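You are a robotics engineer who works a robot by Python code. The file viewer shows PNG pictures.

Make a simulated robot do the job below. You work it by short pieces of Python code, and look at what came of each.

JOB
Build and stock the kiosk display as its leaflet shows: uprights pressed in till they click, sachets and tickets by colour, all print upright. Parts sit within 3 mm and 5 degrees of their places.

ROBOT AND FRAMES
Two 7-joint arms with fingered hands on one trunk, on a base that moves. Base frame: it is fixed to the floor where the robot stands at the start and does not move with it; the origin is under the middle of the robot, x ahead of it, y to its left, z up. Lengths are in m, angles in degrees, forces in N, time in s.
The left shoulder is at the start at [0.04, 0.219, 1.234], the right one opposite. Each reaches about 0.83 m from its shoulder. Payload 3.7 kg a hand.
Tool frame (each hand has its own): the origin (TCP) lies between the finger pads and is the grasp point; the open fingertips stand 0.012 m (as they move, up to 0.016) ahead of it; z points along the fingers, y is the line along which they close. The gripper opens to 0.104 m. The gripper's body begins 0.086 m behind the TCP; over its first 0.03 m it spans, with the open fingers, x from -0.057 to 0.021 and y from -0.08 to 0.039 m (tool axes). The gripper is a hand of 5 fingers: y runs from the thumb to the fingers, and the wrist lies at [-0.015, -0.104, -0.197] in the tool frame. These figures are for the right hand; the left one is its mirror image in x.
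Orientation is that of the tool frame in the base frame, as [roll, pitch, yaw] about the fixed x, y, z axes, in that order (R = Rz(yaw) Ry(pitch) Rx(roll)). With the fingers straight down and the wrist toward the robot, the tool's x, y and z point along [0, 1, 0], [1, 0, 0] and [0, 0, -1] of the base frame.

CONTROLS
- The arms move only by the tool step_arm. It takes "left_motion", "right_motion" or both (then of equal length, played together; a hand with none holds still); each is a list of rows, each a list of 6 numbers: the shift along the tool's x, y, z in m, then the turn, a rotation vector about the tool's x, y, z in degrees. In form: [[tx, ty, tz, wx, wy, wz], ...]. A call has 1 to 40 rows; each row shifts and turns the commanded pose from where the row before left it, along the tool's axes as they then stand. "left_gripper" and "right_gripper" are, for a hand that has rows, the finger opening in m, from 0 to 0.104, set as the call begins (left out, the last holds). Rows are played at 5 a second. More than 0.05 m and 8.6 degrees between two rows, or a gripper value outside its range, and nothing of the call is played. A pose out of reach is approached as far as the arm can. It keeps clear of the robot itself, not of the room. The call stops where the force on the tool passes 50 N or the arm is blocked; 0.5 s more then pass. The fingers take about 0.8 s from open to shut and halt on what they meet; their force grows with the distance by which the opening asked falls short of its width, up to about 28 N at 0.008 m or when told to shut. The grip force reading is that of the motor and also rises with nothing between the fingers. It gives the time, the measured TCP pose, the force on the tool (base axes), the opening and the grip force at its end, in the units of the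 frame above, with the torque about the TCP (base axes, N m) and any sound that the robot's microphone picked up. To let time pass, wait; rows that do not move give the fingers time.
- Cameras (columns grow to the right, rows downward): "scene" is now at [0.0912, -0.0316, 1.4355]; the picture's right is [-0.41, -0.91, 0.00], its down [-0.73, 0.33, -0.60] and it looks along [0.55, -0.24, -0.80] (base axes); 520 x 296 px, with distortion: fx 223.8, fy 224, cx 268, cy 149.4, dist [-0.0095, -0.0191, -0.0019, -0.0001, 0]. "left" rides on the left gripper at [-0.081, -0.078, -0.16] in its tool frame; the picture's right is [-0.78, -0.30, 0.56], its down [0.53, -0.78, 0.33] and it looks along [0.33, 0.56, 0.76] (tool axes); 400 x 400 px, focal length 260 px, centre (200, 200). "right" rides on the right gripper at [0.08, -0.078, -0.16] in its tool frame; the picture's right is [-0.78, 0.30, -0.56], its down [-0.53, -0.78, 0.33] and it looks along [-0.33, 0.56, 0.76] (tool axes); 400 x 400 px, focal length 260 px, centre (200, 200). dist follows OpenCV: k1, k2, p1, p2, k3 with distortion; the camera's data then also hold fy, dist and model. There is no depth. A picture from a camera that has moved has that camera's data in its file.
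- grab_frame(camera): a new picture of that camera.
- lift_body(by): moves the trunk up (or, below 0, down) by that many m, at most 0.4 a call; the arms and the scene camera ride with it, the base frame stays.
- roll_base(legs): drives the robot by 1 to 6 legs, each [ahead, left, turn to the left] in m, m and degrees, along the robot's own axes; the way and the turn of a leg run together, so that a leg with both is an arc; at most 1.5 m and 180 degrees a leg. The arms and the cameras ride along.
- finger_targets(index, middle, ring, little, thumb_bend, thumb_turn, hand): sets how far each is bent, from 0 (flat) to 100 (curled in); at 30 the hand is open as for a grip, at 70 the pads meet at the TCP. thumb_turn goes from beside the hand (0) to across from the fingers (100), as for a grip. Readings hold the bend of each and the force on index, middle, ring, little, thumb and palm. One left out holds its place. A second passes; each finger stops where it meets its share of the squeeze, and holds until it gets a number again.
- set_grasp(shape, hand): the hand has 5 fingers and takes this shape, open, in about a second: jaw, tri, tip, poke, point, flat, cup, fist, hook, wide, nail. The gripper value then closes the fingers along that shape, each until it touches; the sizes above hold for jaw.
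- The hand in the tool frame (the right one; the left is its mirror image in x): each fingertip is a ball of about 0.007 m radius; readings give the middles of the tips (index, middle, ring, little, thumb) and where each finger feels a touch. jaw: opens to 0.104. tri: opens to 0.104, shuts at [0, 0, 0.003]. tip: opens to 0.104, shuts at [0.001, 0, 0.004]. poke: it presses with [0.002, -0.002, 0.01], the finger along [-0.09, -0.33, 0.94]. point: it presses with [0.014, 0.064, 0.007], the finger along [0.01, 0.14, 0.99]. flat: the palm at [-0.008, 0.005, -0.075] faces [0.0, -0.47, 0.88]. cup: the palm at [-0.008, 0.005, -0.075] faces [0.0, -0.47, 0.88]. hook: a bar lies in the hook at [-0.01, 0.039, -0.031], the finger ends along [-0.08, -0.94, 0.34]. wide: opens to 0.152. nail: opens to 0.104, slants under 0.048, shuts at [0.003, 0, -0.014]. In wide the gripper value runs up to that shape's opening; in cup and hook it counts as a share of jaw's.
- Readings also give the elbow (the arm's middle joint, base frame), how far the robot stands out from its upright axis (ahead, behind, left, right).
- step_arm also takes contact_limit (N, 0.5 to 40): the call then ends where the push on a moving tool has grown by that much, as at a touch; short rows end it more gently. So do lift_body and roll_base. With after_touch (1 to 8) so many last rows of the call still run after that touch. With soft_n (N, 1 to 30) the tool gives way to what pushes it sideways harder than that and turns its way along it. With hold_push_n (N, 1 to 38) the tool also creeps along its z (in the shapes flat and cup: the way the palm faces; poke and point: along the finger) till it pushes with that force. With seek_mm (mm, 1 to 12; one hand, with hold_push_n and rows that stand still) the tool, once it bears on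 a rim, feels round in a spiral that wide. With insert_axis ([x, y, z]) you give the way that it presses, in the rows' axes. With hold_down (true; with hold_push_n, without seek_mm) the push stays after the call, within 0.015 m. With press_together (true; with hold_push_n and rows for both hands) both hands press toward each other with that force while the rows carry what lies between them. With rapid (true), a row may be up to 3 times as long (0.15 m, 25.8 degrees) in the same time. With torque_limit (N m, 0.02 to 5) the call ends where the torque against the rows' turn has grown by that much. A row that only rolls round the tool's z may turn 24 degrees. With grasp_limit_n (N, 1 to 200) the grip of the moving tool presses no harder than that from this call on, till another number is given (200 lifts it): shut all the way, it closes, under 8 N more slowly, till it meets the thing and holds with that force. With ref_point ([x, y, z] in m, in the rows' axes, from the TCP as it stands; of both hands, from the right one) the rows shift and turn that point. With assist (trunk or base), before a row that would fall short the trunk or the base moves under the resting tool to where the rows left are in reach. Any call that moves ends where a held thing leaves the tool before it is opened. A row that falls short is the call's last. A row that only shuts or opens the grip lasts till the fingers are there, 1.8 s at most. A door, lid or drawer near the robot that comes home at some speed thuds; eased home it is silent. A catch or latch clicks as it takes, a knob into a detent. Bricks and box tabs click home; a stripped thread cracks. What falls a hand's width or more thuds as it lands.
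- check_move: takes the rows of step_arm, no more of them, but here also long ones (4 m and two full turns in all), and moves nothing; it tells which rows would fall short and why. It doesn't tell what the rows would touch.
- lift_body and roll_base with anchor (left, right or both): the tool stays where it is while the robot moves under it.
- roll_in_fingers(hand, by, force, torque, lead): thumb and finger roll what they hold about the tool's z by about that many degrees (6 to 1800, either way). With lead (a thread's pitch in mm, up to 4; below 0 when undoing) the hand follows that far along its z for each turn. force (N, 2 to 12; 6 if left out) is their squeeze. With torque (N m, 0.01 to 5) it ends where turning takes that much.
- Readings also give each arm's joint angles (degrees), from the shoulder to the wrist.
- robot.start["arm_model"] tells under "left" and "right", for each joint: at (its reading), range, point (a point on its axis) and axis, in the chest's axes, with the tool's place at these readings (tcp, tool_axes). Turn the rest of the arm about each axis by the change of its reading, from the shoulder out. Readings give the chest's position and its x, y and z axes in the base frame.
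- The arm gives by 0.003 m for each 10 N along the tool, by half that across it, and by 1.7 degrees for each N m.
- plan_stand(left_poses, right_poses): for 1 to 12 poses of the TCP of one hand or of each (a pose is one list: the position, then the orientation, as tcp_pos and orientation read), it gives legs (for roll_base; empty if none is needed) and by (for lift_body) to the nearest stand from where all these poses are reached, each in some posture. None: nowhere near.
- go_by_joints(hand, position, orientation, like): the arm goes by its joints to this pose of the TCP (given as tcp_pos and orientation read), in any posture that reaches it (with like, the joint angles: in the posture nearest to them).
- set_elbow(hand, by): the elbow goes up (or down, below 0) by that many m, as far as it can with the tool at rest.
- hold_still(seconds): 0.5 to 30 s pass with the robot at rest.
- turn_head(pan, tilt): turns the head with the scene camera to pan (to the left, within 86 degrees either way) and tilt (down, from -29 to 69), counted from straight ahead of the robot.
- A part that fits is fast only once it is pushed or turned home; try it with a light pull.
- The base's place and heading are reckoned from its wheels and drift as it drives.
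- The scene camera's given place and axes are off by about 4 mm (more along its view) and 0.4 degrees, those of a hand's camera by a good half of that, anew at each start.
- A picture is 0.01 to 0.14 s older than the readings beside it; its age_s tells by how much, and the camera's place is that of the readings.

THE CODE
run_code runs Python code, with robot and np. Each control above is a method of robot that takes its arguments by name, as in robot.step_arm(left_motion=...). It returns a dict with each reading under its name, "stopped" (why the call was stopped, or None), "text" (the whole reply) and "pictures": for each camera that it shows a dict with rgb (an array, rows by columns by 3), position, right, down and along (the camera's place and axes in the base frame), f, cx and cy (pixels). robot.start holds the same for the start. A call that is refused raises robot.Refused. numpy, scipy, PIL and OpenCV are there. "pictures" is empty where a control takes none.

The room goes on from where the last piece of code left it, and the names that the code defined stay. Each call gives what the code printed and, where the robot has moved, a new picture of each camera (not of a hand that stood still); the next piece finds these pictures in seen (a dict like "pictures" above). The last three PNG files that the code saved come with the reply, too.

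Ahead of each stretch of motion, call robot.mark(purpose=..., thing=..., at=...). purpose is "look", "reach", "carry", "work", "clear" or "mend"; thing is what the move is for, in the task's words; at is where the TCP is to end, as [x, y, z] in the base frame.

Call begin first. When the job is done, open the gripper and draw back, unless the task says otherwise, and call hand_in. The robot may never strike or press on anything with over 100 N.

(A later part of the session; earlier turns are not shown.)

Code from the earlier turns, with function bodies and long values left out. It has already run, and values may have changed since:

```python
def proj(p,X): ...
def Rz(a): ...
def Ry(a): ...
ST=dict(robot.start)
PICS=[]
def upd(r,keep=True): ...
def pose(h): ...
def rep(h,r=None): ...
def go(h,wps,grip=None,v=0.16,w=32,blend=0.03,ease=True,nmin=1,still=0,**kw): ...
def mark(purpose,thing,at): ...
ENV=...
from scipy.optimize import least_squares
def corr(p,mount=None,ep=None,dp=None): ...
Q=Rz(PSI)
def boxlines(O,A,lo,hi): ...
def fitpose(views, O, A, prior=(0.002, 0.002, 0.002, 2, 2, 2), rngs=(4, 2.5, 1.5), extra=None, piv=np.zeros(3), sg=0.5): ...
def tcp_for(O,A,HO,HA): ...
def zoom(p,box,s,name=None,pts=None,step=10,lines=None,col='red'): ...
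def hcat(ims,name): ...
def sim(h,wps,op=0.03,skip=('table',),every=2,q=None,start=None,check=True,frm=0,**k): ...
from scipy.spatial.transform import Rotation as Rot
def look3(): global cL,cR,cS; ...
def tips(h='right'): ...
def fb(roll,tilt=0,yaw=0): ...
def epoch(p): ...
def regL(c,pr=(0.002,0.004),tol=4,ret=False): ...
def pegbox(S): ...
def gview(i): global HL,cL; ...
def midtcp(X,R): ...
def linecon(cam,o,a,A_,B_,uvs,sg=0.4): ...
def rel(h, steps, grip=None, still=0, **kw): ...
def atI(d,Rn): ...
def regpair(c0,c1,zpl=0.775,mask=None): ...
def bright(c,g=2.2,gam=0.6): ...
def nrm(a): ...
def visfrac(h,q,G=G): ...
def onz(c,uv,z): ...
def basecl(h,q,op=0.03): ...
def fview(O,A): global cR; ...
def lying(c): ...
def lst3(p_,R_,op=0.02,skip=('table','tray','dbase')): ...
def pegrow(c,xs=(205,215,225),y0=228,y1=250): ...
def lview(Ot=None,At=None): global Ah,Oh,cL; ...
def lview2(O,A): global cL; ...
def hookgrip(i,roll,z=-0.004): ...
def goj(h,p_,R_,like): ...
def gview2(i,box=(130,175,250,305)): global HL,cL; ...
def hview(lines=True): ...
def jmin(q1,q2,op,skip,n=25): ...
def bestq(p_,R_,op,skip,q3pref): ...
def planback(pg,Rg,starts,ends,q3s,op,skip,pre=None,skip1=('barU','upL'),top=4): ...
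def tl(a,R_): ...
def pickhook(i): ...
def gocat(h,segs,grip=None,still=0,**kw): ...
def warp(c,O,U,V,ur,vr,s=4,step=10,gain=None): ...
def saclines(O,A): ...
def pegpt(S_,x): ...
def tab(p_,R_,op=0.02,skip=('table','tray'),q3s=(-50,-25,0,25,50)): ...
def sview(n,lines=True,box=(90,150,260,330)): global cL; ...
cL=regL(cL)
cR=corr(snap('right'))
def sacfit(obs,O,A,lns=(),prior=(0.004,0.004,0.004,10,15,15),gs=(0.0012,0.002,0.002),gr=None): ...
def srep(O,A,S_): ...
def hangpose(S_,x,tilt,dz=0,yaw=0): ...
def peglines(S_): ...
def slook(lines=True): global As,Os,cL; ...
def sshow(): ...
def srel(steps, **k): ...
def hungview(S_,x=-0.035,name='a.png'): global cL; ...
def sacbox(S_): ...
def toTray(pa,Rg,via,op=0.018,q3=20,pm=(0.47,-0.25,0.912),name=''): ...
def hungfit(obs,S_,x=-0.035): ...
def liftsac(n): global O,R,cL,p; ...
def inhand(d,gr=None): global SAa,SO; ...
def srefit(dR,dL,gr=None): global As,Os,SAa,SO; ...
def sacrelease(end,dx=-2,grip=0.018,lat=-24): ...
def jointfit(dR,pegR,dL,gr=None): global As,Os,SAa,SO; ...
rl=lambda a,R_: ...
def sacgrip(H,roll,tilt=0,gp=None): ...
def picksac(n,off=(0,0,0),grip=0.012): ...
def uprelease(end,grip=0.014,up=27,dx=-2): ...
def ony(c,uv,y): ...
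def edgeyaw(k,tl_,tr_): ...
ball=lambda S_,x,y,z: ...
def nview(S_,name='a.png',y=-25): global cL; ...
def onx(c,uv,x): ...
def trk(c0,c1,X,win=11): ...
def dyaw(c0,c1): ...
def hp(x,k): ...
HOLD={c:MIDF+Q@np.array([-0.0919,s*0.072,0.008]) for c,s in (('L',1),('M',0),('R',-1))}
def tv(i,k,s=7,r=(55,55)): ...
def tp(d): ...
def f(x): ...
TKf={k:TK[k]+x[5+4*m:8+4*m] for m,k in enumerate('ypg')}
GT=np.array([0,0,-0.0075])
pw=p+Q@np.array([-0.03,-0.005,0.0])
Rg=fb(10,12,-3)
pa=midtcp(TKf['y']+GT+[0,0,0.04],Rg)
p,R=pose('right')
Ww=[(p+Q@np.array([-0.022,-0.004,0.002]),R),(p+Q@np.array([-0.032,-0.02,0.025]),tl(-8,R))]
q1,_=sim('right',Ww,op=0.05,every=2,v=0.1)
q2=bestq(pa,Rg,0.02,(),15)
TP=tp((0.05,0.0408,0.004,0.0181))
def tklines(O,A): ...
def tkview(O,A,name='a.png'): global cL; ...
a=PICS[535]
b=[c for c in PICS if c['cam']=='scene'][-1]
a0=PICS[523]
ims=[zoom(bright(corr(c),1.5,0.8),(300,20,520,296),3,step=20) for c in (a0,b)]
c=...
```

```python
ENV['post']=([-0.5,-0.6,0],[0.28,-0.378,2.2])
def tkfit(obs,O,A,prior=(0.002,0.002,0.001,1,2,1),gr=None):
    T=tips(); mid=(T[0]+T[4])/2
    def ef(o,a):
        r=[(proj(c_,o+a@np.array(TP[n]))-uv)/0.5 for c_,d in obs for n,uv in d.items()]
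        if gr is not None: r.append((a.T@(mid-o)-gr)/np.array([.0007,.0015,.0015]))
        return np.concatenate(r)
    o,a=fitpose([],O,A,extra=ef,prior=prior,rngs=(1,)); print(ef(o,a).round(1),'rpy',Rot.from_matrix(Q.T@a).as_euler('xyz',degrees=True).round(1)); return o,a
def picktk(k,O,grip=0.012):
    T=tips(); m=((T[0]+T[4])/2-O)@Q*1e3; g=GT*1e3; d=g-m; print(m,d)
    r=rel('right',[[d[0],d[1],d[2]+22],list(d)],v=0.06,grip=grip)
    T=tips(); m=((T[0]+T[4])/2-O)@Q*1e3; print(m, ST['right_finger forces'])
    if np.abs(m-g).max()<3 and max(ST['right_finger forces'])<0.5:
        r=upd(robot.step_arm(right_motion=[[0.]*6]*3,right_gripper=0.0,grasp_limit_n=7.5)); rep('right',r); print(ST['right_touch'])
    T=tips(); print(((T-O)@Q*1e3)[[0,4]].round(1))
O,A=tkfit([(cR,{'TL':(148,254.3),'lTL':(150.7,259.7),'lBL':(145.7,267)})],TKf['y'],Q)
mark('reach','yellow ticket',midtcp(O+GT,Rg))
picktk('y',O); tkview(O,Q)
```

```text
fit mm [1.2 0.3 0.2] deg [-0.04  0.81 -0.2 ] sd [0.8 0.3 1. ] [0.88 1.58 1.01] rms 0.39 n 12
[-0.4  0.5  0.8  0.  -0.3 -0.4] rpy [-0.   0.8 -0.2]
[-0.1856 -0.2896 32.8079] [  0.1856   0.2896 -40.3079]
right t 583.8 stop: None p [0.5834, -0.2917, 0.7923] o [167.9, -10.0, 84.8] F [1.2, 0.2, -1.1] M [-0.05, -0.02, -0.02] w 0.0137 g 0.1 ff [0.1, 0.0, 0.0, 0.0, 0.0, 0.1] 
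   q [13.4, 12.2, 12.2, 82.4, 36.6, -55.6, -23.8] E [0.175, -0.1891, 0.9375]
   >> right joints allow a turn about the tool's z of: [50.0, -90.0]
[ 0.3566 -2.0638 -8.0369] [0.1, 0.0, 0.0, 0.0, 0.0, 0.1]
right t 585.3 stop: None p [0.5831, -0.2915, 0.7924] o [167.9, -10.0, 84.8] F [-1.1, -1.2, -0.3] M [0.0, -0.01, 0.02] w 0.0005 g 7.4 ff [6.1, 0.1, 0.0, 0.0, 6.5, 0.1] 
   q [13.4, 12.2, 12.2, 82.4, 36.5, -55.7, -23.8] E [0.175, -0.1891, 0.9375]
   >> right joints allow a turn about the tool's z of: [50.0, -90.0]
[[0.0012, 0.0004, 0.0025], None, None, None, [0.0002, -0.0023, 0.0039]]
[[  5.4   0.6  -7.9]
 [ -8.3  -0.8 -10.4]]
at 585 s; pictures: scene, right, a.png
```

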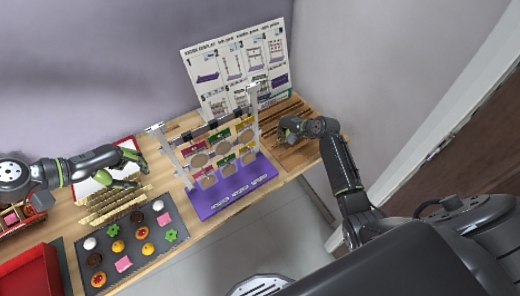

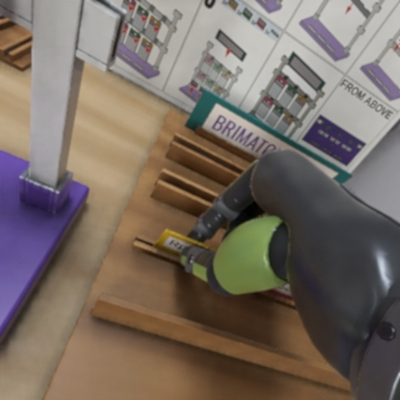

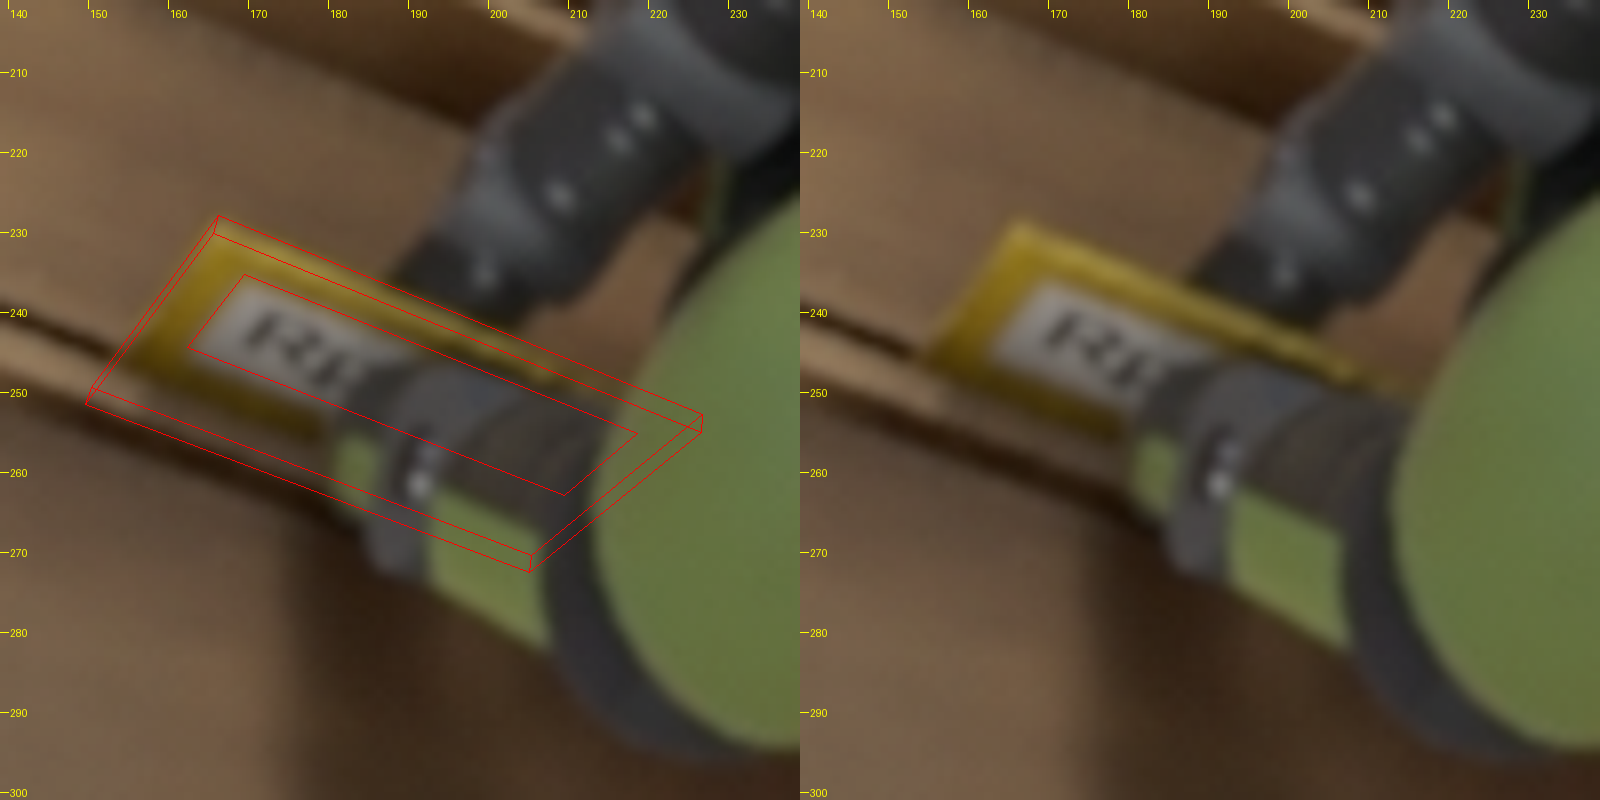

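```python
O,A=tkfit([(cR,{'TL':(166,229.5),'lTL':(169.3,236),'lBL':(162.3,245)})],O,Q)
p,R=pose('right'); TO=R.T@(O-p); TA=R.T@A
pe,Re=tcp_for(HOLD['R']+Q@np.array([-0.008,0,0.046]),Q,TO,TA); Re=fb(10,12,-5)
W=[(p+[0,0,0.032],R),(np.array([0.53,-0.245,0.838]),Re),(np.array([0.492,-0.185,0.835]),Re),(pe,Re)]
ENV.pop('tickets',None)
sim('right',W,op=0.002,skip=('table','tray'),every=2,v=0.14,blend=0.012)
```

```text
fit mm [-0.4 -0.  -0.1] deg [-0.02  0.14 -0.  ] sd [0.8 0.3 0.9] [0.83 1.38 0.98] rms 0.13 n 12
[-0.2  0.2  0.2 -0.2 -0.1 -0. ] rpy [-0.   0.1 -0. ]
11 rows: every row is in reach
   [ 0.583 -0.292  0.792] [ 14  12  12  82  37 -55 -24] e0.000 E [ 0.18 -0.19  0.94] (0.071, 'post:27')
   [ 0.583 -0.291  0.814] [ 14  13  12  85  35 -59 -22] e0.000 E [ 0.18 -0.19  0.94] (0.07, 'post:27')
   [ 0.552 -0.264  0.832] [  7  10  13  98  31 -63 -16] e0.000 E [ 0.15 -0.17  0.93] (0.054, 'upR:0')
   [ 0.517 -0.224  0.837] [ -1   6  12 110  27 -65 -12] e0.000 E [ 0.11 -0.14  0.92] (0.04, 'upR:1')
   [ 0.492 -0.176  0.834] [ -7   1   9 117  21 -64 -10] e0.000 E [ 0.08 -0.1   0.92] (0.031, 'sacR0:1')
   [ 0.49  -0.135  0.83 ] [-10  -4   4 119  14 -62  -9] e0.000 E [ 0.07 -0.07  0.92] (0.009, 'pegR0:2')
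   [ 0.49  -0.13   0.829] [-10  -5   4 119  13 -62  -8] e0.000 E [ 0.07 -0.07  0.92] (0.007, 'pegR0:2')
at 585 s; pictures: scene
```

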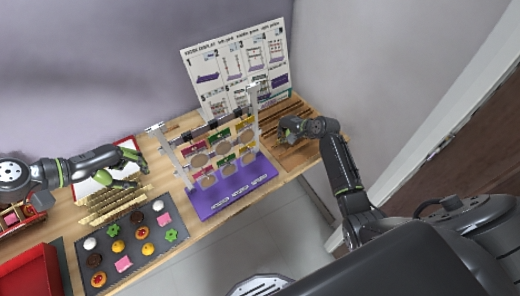

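```python
mark('carry','yellow ticket',pe)
r=gocat('right',[([W[0]],dict(v=0.06)),(W[1:],dict(v=0.14,blend=0.015))])
def hlines(c):
    H=HOLD[c]; return boxlines(H,Q,(-0.0045,-0.029,-0.0095),(0.0045,0.029,0))+boxlines(H,Q,(-0.0014,-0.026,0),(0.0014,0.026,0))
def tlook(c,show=True):
    global cL,Ot,At
    look3(); cL=regL(cL); p,R=pose('right'); Ot=p+R@TO; At=R@TA
    if show: tshow(c)
def tshow(c):
    M=(Ot+HOLD[c])/2; u=proj(cR,M).round().astype(int); v=proj(cL,M).round().astype(int); L=tklines(Ot,At)+hlines(c)
    for nm,L_ in (('a.png',L),('b.png',None)):
        hcat([zoom(bright(cR,1.4,0.85),(u[0]-55,u[1]-50,u[0]+55,u[1]+50),8,step=10,lines=L_),zoom(cL,(v[0]-25,v[1]-36,v[0]+25,v[1]+36),11,step=5,lines=L_)],nm)
tlook('R')
```

```text
right t 589.0 stop: None p [0.4873, -0.1282, 0.8298] o [168.0, -9.9, 83.1] F [0.5, 0.3, -0.4] M [0.0, 0.02, 0.0] w 0.0003 g 7.4 ff [5.8, 0.0, 0.1, 0.1, 5.8, 0.0] 
   q [-9.7, 13.2, -8.7, 120.3, 11.9, -58.3, 13.2] E [0.0552, -0.1565, 0.9248]
   >> right joints allow a turn about the tool's z of: [30.0, -280.0]
regL n 103 [ 0.97 -0.26 -0.46 -0.05 -0.06  0.06] med 0.12
at 589 s; pictures: scene, right, a.png, b.png
```

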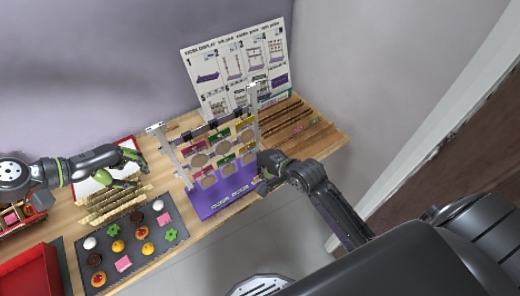

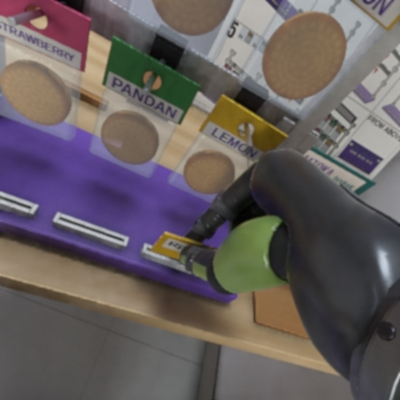

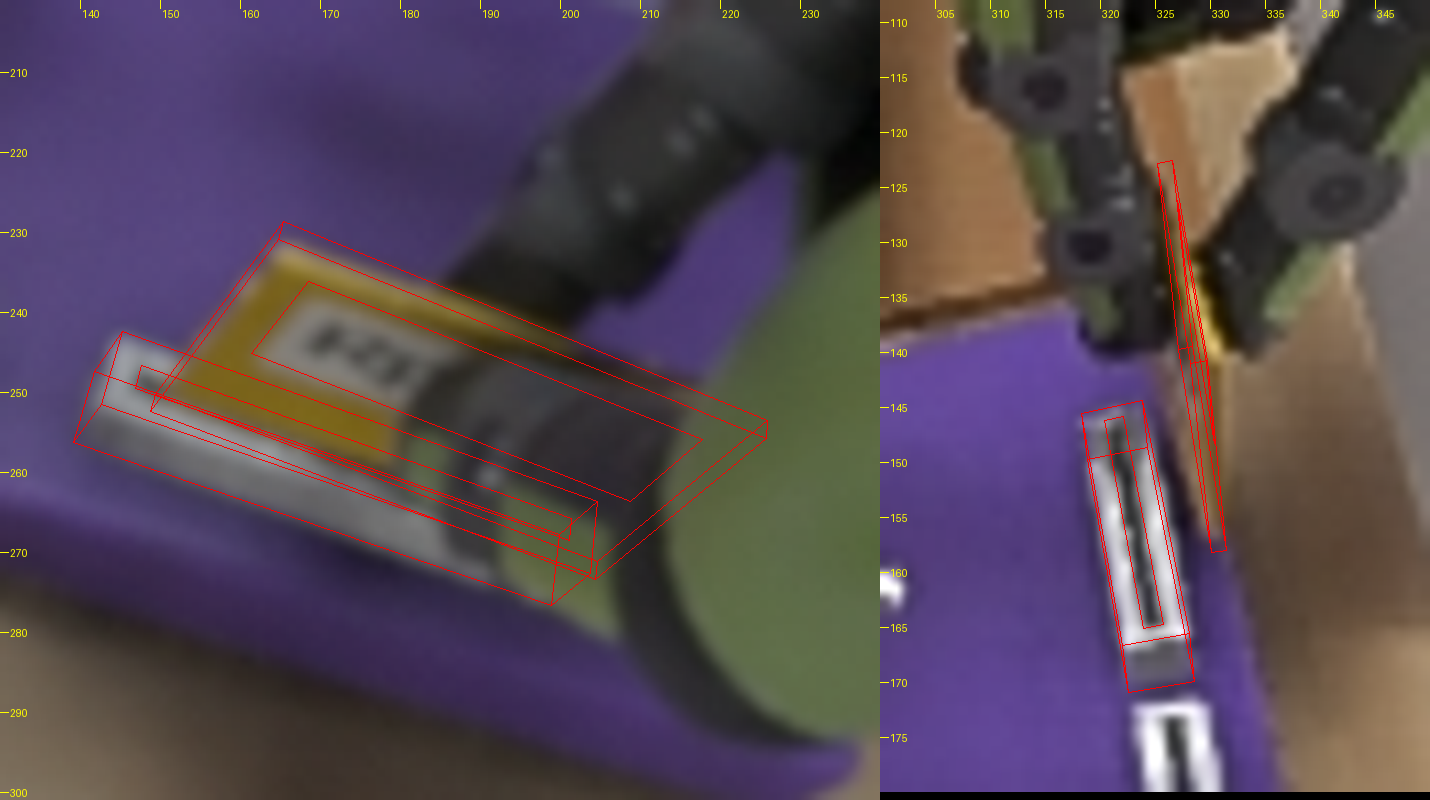

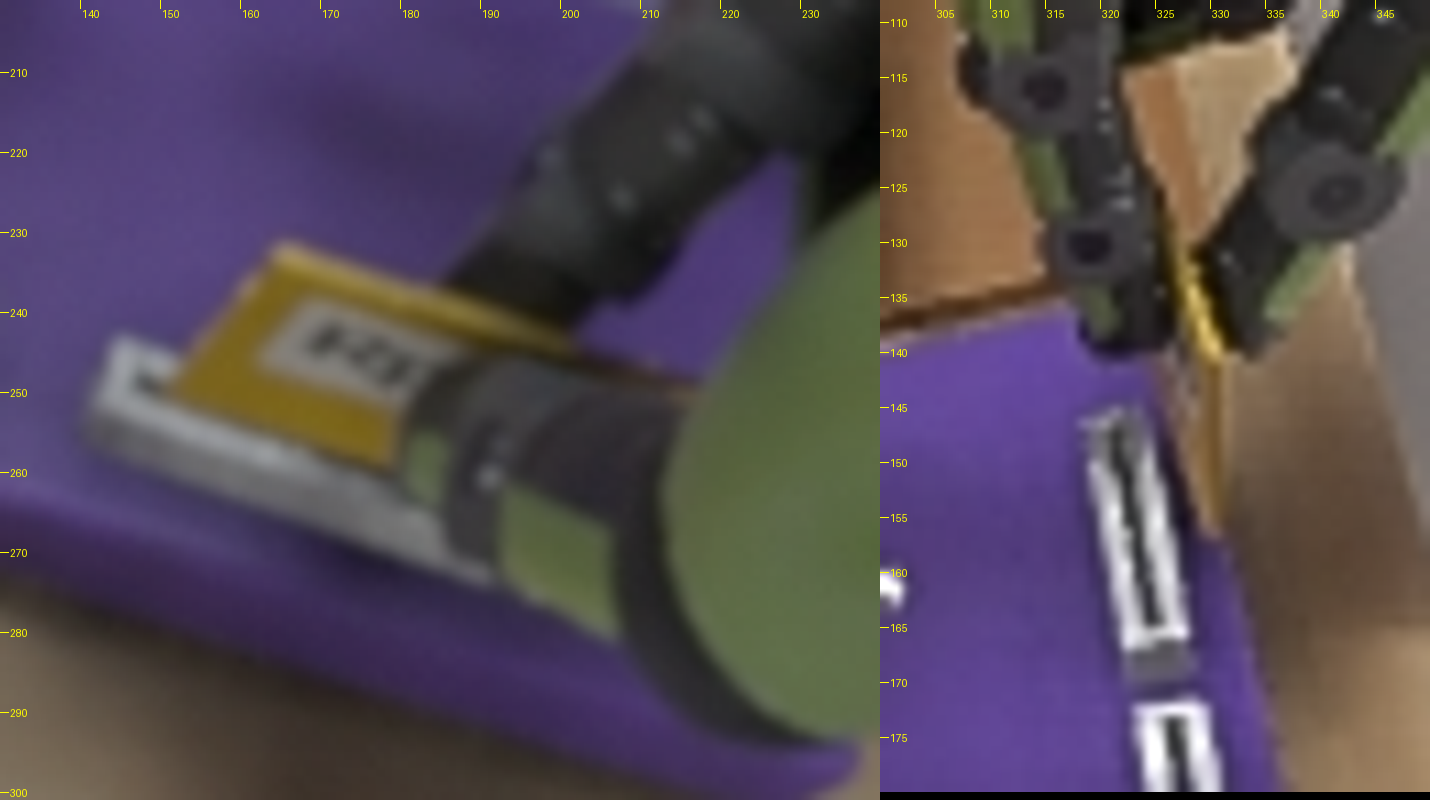

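```python
def hpt(c,sx,sy,sz=0): return HOLD[c]+Q@np.array([sx*0.0045,sy*0.0291,-sz*0.0093])
def tkjoint(c,dR,eR,hR,dL,eL,fitH=False):
    # dR,dL: points; eR,eL: [(name1,name2,uv)] points on edges; hR: holder corners in the right camera
    global Ot,At,TO,TA,cRs
    T=tips(); mid=(T[0]+T[4])/2
    def f(x):
        o=Ot+x[:3]; a=Rot.from_rotvec(x[3:6]).as_matrix()@At; cc=dict(cR); cc['position']=cR['position']+x[6:9]
        P={n:np.array(v)+(np.array([0,0,x[9]]) if n[0]=='B' or n[:2]=='fB' else 0) for n,v in TP.items()}
        r=[(proj(c_,o+a@P[n])-uv)/0.5 for c_,d in ((cc,dR),(cL,dL)) for n,uv in d.items()]
        r+=[linecon(c_,o,a,P[n1],P[n2],[uv]) for c_,e in ((cc,eR),(cL,eL)) for n1,n2,uv in e]
        r+=[(proj(cc,hpt(*k))-uv)/0.6 for k,uv in hR.items()]
        r+=[(a.T@(mid+x[6:9]-o)-GRT)/np.array([.001,.002,.002]),x[:3]/0.004,x[3:6]/0.15,x[6:9]/0.0015,[x[9]/(0.004 if fitH else 0.0001)]]
        return np.concatenate(r)
    so=least_squares(f,np.zeros(10),loss='soft_l1',x_scale=0.001); x=so.x; print(so.fun[:-10].round(1),'cam shift',(x[6:9]@Q*1e3).round(1),'dH',round(x[9]*1e3,1))
    Ot=Ot+x[:3]; At=Rot.from_rotvec(x[3:6]).as_matrix()@At; p,R=pose('right'); TO=R.T@(Ot-p); TA=R.T@At
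    if fitH:
        for n in TP:
            if n[0]=='B' or n[:2]=='fB': TP[n]=tuple(np.array(TP[n])+[0,0,x[9]])
    trep(c)
def trep(c):
    print('BL',((Ot+At@TP['BL']-HOLD[c])@Q*1e3).round(1),'BR',((Ot+At@TP['BR']-HOLD[c])@Q*1e3).round(1),'rpy',Rot.from_matrix(Q.T@At).as_euler('xyz',degrees=True).round(1))
TP.update({'fBL':(-0.001,0.025,-0.034),'fBR':(-0.001,-0.025,-0.034)}); GRT=np.array([-0.001,0,-0.009])
zoom(bright(cR,1.4,0.85),(45,200,160,265),10,'a.png',step=10,lines=hlines('M')+hlines('R'))
tkjoint('R',{'TL':(164.7,232),'lTL':(167.7,238.3),'lBL':(161.7,246),'fBL':(150,249.9)},[('TL','TR',(200,243.5)),('fBL','fBR',(178,259.7))],{('R',1,1):(144.3,242.7),('R',-1,1):(141.7,252),('R',-1,1,1):(139.7,256.7)},{'TL':(330.3,140.3),'BL':(330.3,157)},[('TL','TR',(327.7,132))],fitH=True); print(TP)
```

```text
[-0.5  0.2  1.2 -1.1 -0.3 -0.7 -0.1  2.4 -0.1 -0.  -0.  -0.2 -0.8  0.5  0.2  0.7  0.2  0.6 -0.3 -1.7 -0.2  0.2 -0.1  0. ] cam shift [ 0.3 -0.2  0.4] dH 1.9
BL [-9.1 25.9 14.7] BR [ -6.9 -24.   15.3] rpy [-0.6 -3.9  2.6]
{'TL': (0, 0.025, 0), 'TR': (0, -0.025, 0), 'lTL': (-0.001, 0.0204, -0.004), 'lTR': (-0.001, -0.0204, -0.004), 'lBL': (-0.001, 0.0204, -0.0181), 'lBR': (-0.001, -0.0204, -0.0181), 'BL': (np.float64(0.0), np.float64(0.025), np.float64(-0.03209450792870964)), 'BR': (np.float64(0.0), np.float64(-0.025), np.float64(-0.03209450792870964)), 'fBL': (np.float64(-0.001), np.float64(0.025), np.float64(-0.03209450792870964)), 'fBR': (np.float64(-0.001), np.float64(-0.025), np.float64(-0.03209450792870964))}
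at 589 s; pictures: a.png
```

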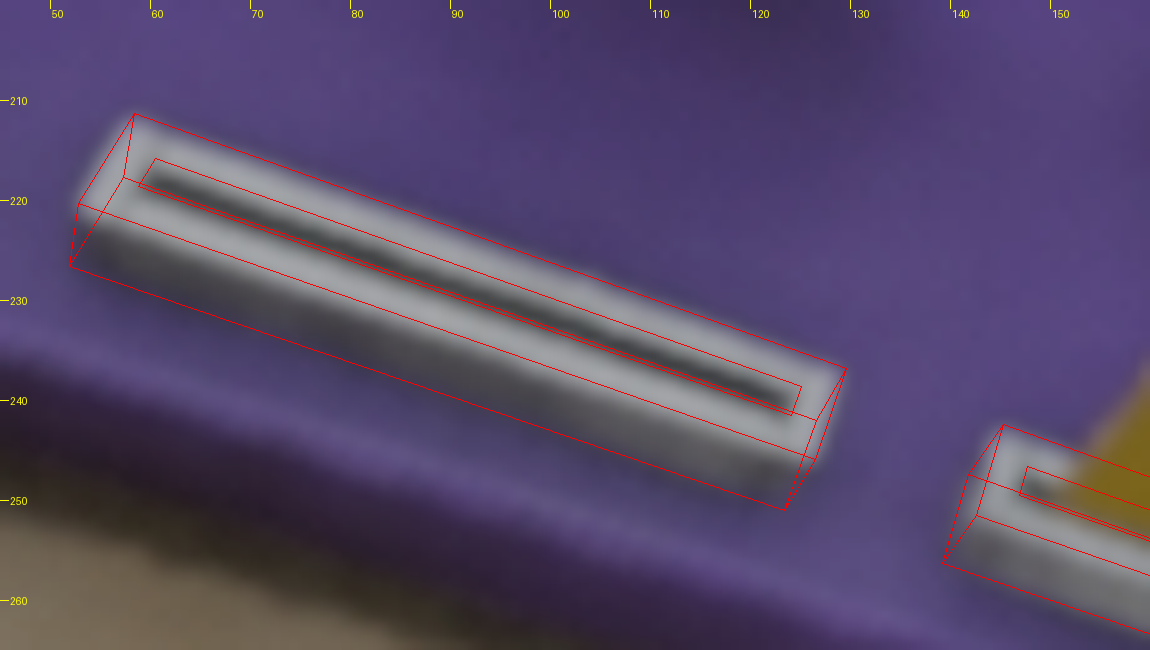

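```python
TH=0.0321
def tpose(c,x,y,z,tilt,yaw=0):
    # (x,y,z) in mm: middle of the ticket's lower edge relative to the slot's mouth
    p,R=pose('right'); A_=Q@Rz(yaw)@Ry(-tilt); return tcp_for(HOLD[c]+Q@np.array([x,y,z])/1e3+A_@np.array([0,0,TH]),A_,R.T@(Ot-p),R.T@At)
w=tpose('R',0,0,2.5,3.5); mark('carry','yellow ticket',w[0])
r=go('right',[w],v=0.03,w=10,contact_limit=2.5)
tlook('R'); trep('R'); zoom(cL,(270,40,370,170),8,'c.png',step=10)
```

```text
right t 590.2 stop: None p [0.4973, -0.1286, 0.8181] o [168.5, -10.6, 80.3] F [-0.5, -0.6, 0.1] M [-0.02, -0.03, -0.02] w 0.0013 g 7.1 ff [5.9, 0.0, 0.0, 0.0, 5.9, 0.1] 
   q [-8.2, 14.2, -11.2, 116.8, 8.7, -56.1, 18.9] E [0.0615, -0.1646, 0.9264]
   >> right joints allow a turn about the tool's z of: [30.0, -280.0]
regL n 103 [ 1.02 -0.25 -0.4  -0.05 -0.05  0.06] med 0.11
BL [ 2.  26.2  3.4] BR [  1.9 -23.8   3.3] rpy [ 0.1 -3.5 -0.2]
at 590 s; pictures: scene, right, a.png, b.png, c.png
```

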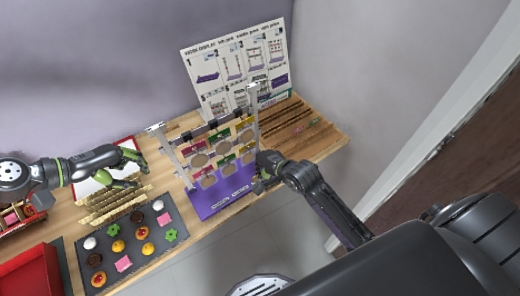

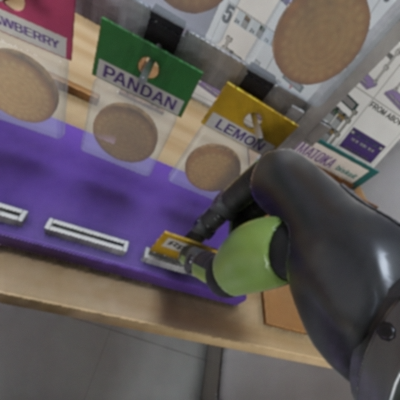

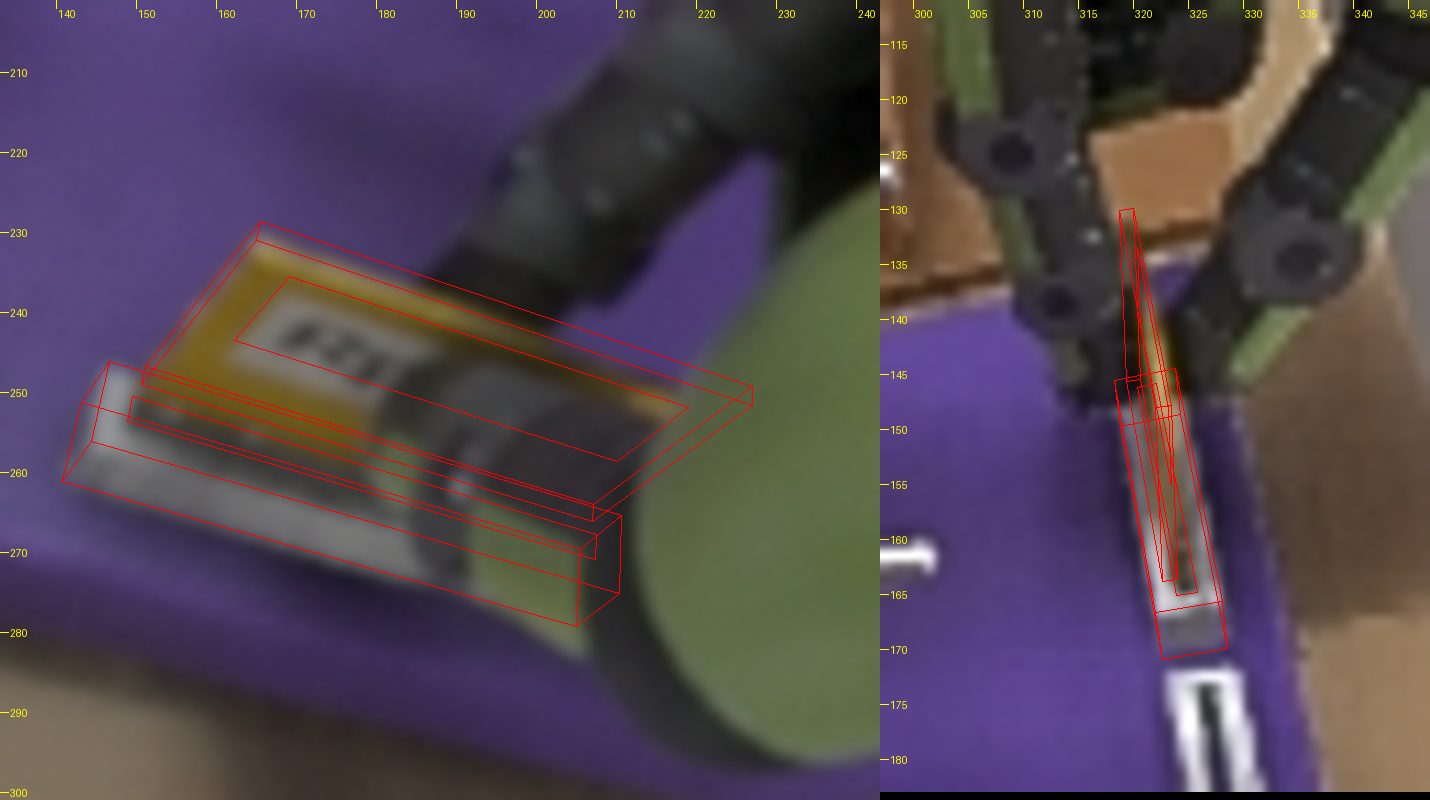

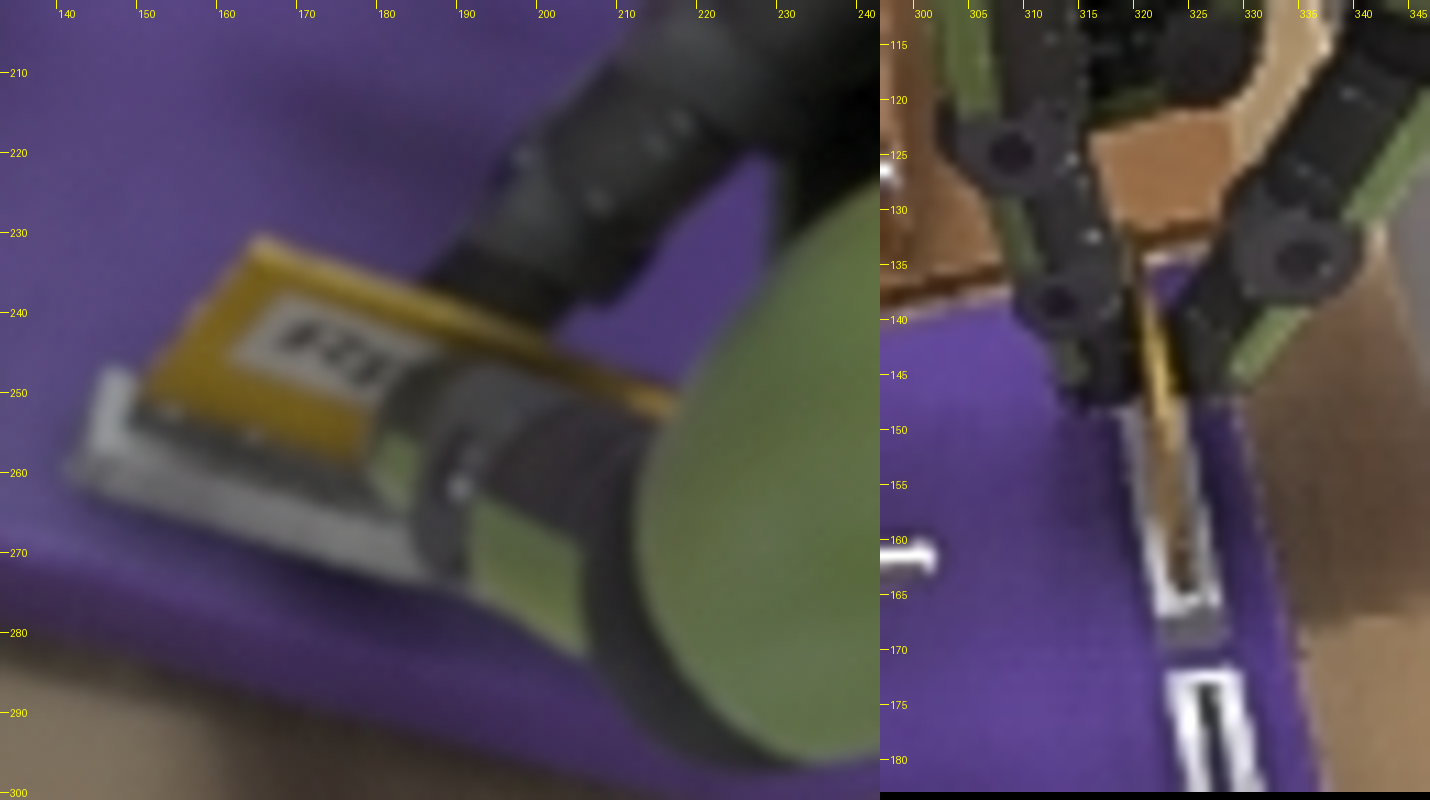

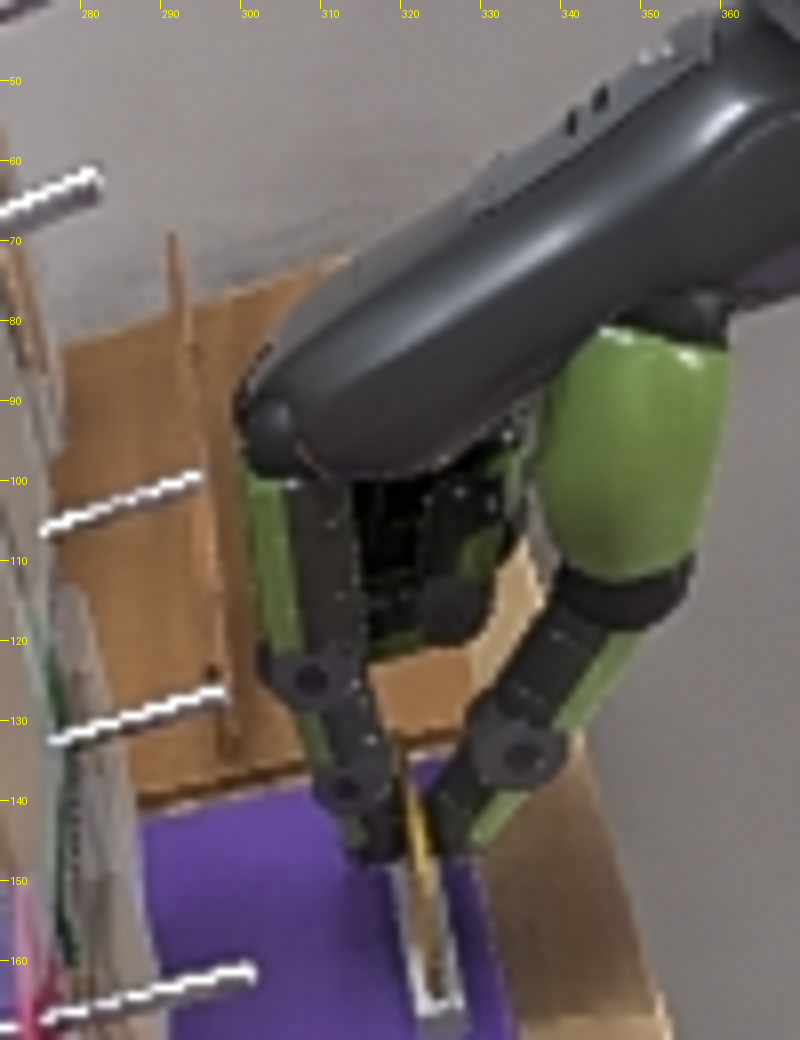

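```python
tkjoint('R',{'TL':(165.3,231.3),'lTL':(167.7,237.7),'lBL':(161.3,245.7),'fBL':(149.5,250.7)},[('TL','TR',(200,243)),('fBL','fBR',(178,260))],{('R',1,1):(146,246.3),('R',-1,1):(143.7,256.5),('R',-1,1,1):(140.5,260.7)},{'TL':(323.3,148.5),'BL':(323.5,163.5)},[('TL','TR',(320.7,137))])
print((tips()[[0,4]]-pose('right')[0])@pose('right')[1]*1e3, ST['right_touch'])
```

```text
[-1.2  0.3  1.4 -1.   0.1 -0.6  0.   0.8 -0.4 -0.5  1.2  1.2 -0.5  0.6 -0.3  0.1 -0.1  0.1 -0.2 -0.5  1.  -0.   0.3  0.5] cam shift [ 0.4 -0.4 -0.1] dH 0.0
BL [ 1.  26.1  2.3] BR [  1.  -23.9   1.6] rpy [ 0.7 -2.2  0.1]
[[ 3.3  4.3  4.5]
 [ 0.6 -7.6  1.9]] [[0.0016, 0.0006, 0.0029], None, None, None, [0.0025, -0.0019, 0.0031]]
at 590 s; pictures: none, as the robot has not moved
```

```python
W=[tpose('R',0,0,1,2.2),tpose('R',0,0,-4,2.2)]; mark('carry','yellow ticket',W[-1][0])
r=go('right',W,v=0.01,w=10,blend=0.001,contact_limit=3)
tlook('R'); trep('R')
```

```text
right t 591.8 stop: None p [0.4971, -0.1298, 0.8112] o [168.7, -10.1, 80.2] F [0.7, -0.3, 0.7] M [-0.04, -0.01, -0.01] w 0.0013 g 7.7 ff [6.0, 0.0, 0.0, 0.0, 5.8, 0.1] 
   q [-8.5, 14.2, -11.4, 116.1, 8.2, -55.5, 18.7] E [0.059, -0.1686, 0.928]
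   >> right joints allow a turn about the tool's z of: [30.0, -280.0]
regL n 103 [ 1.01 -0.31 -0.46 -0.05 -0.05  0.05] med 0.12
BL [ 0.7 24.7 -4.8] BR [  0.7 -25.3  -5.1] rpy [ 0.3 -2.   0. ]
at 592 s; pictures: scene, right, a.png, b.png
```

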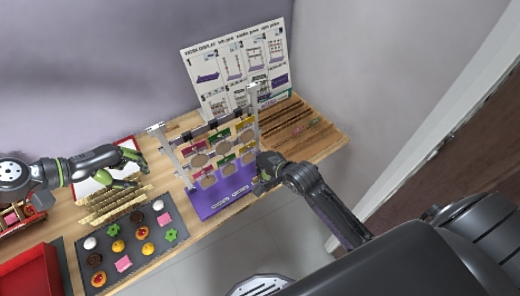

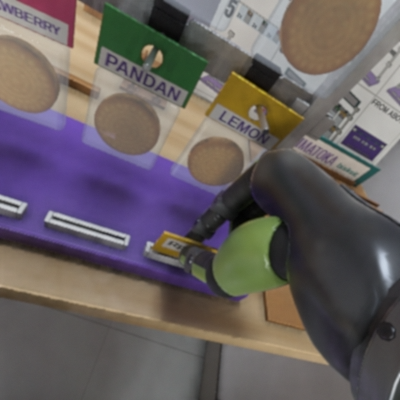

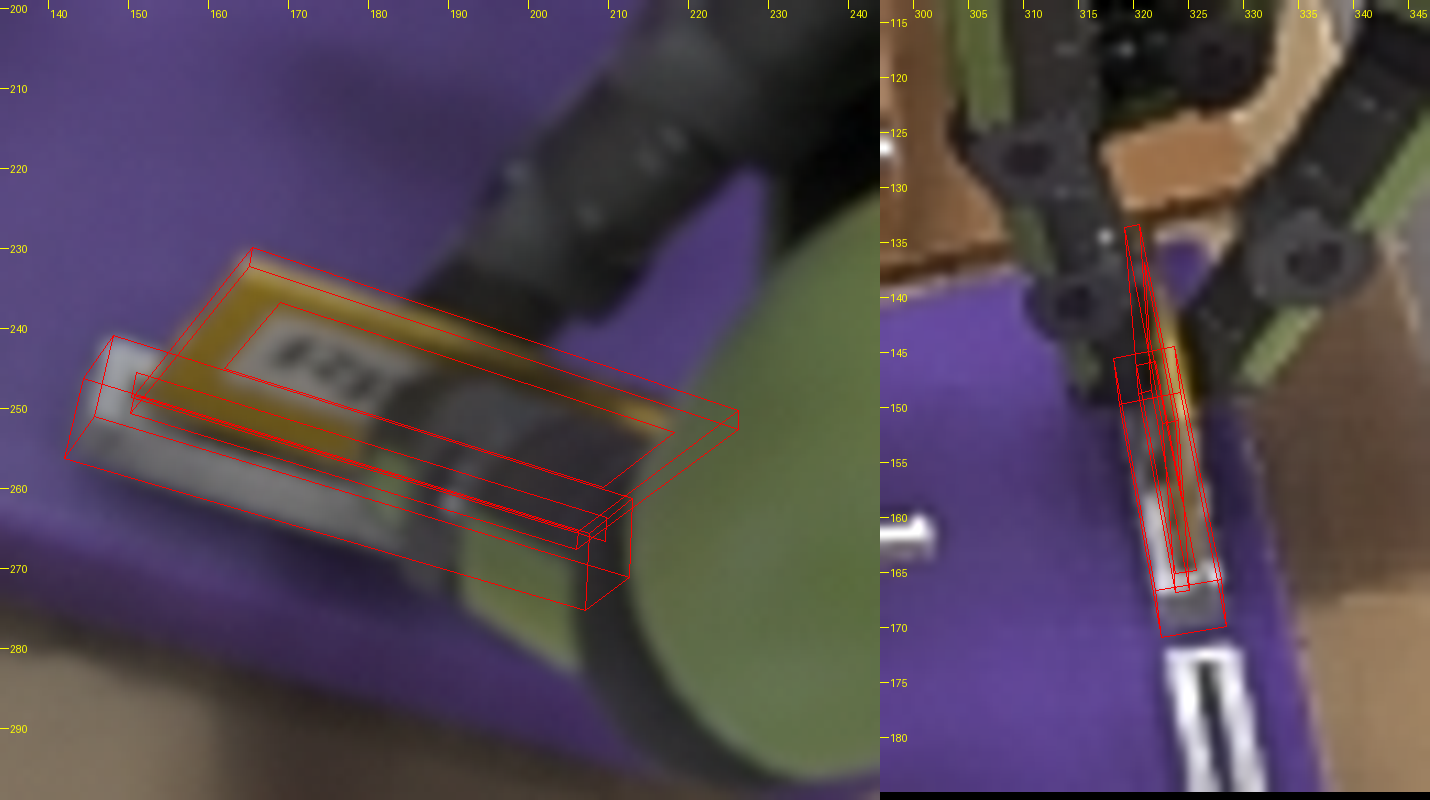

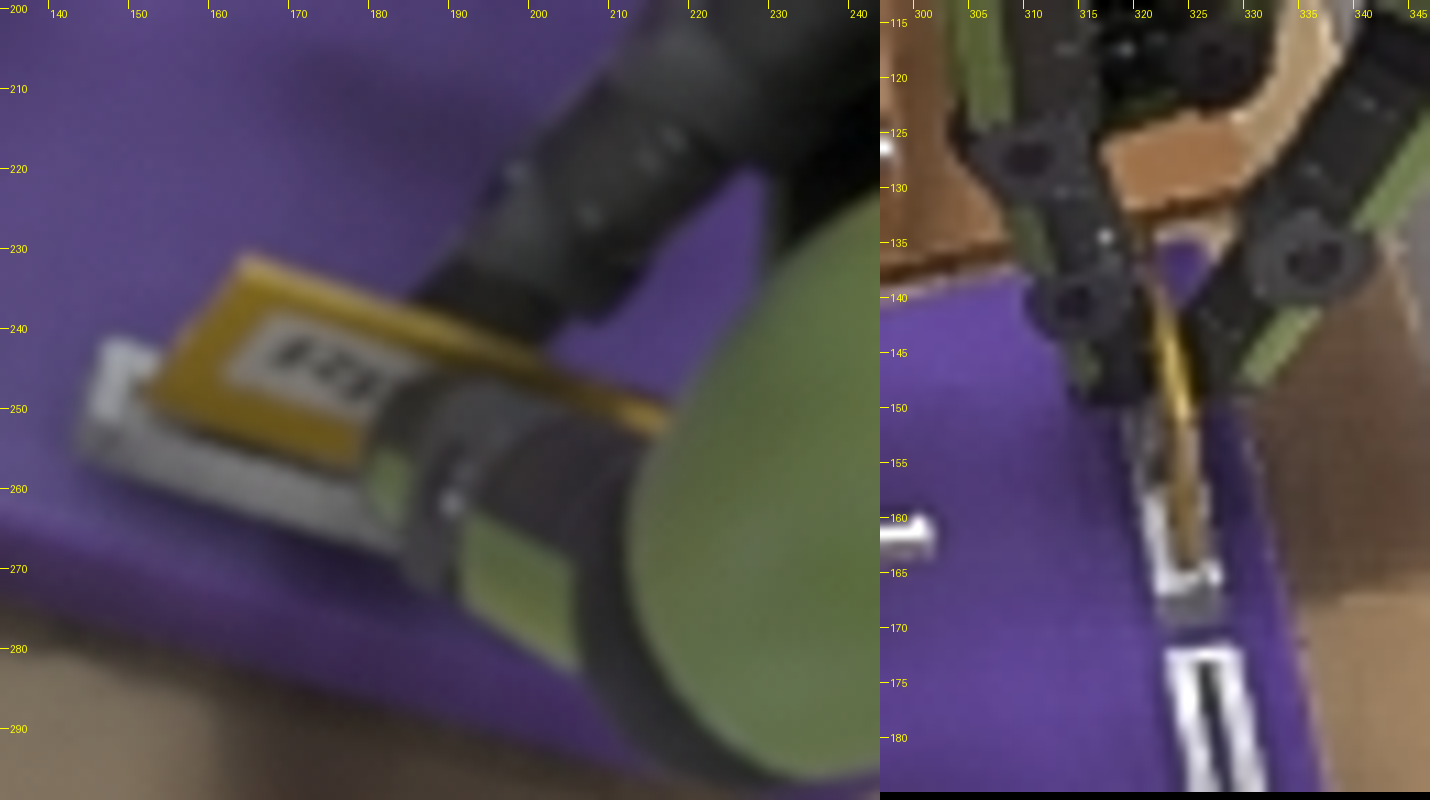

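```python
mark('carry','yellow ticket',pose('right')[0]-[0,0,0.005])
r=rel('right',[[1.0,0,-7]],v=0.008,contact_limit=2.5)
tlook('R'); trep('R')
```

```text
right t 593.4 stop: None p [0.4971, -0.1304, 0.8065] o [168.8, -10.1, 80.2] F [-1.2, 0.1, 1.0] M [0.0, 0.03, 0.01] w 0.0014 g 6.8 ff [5.7, 0.1, 0.0, 0.0, 6.1, 0.0] 
   q [-8.2, 14.0, -11.5, 114.9, 8.1, -54.6, 18.6] E [0.0631, -0.1652, 0.9256]
   >> right joints allow a turn about the tool's z of: [30.0, -280.0]
regL n 102 [ 0.94 -0.34 -0.44 -0.04 -0.07  0.07] med 0.14
BL [ 0.7 24.1 -9.5] BR [  0.7 -25.9  -9.8] rpy [ 0.3 -1.9  0. ]
at 593 s; pictures: scene, right, a.png, b.png
```

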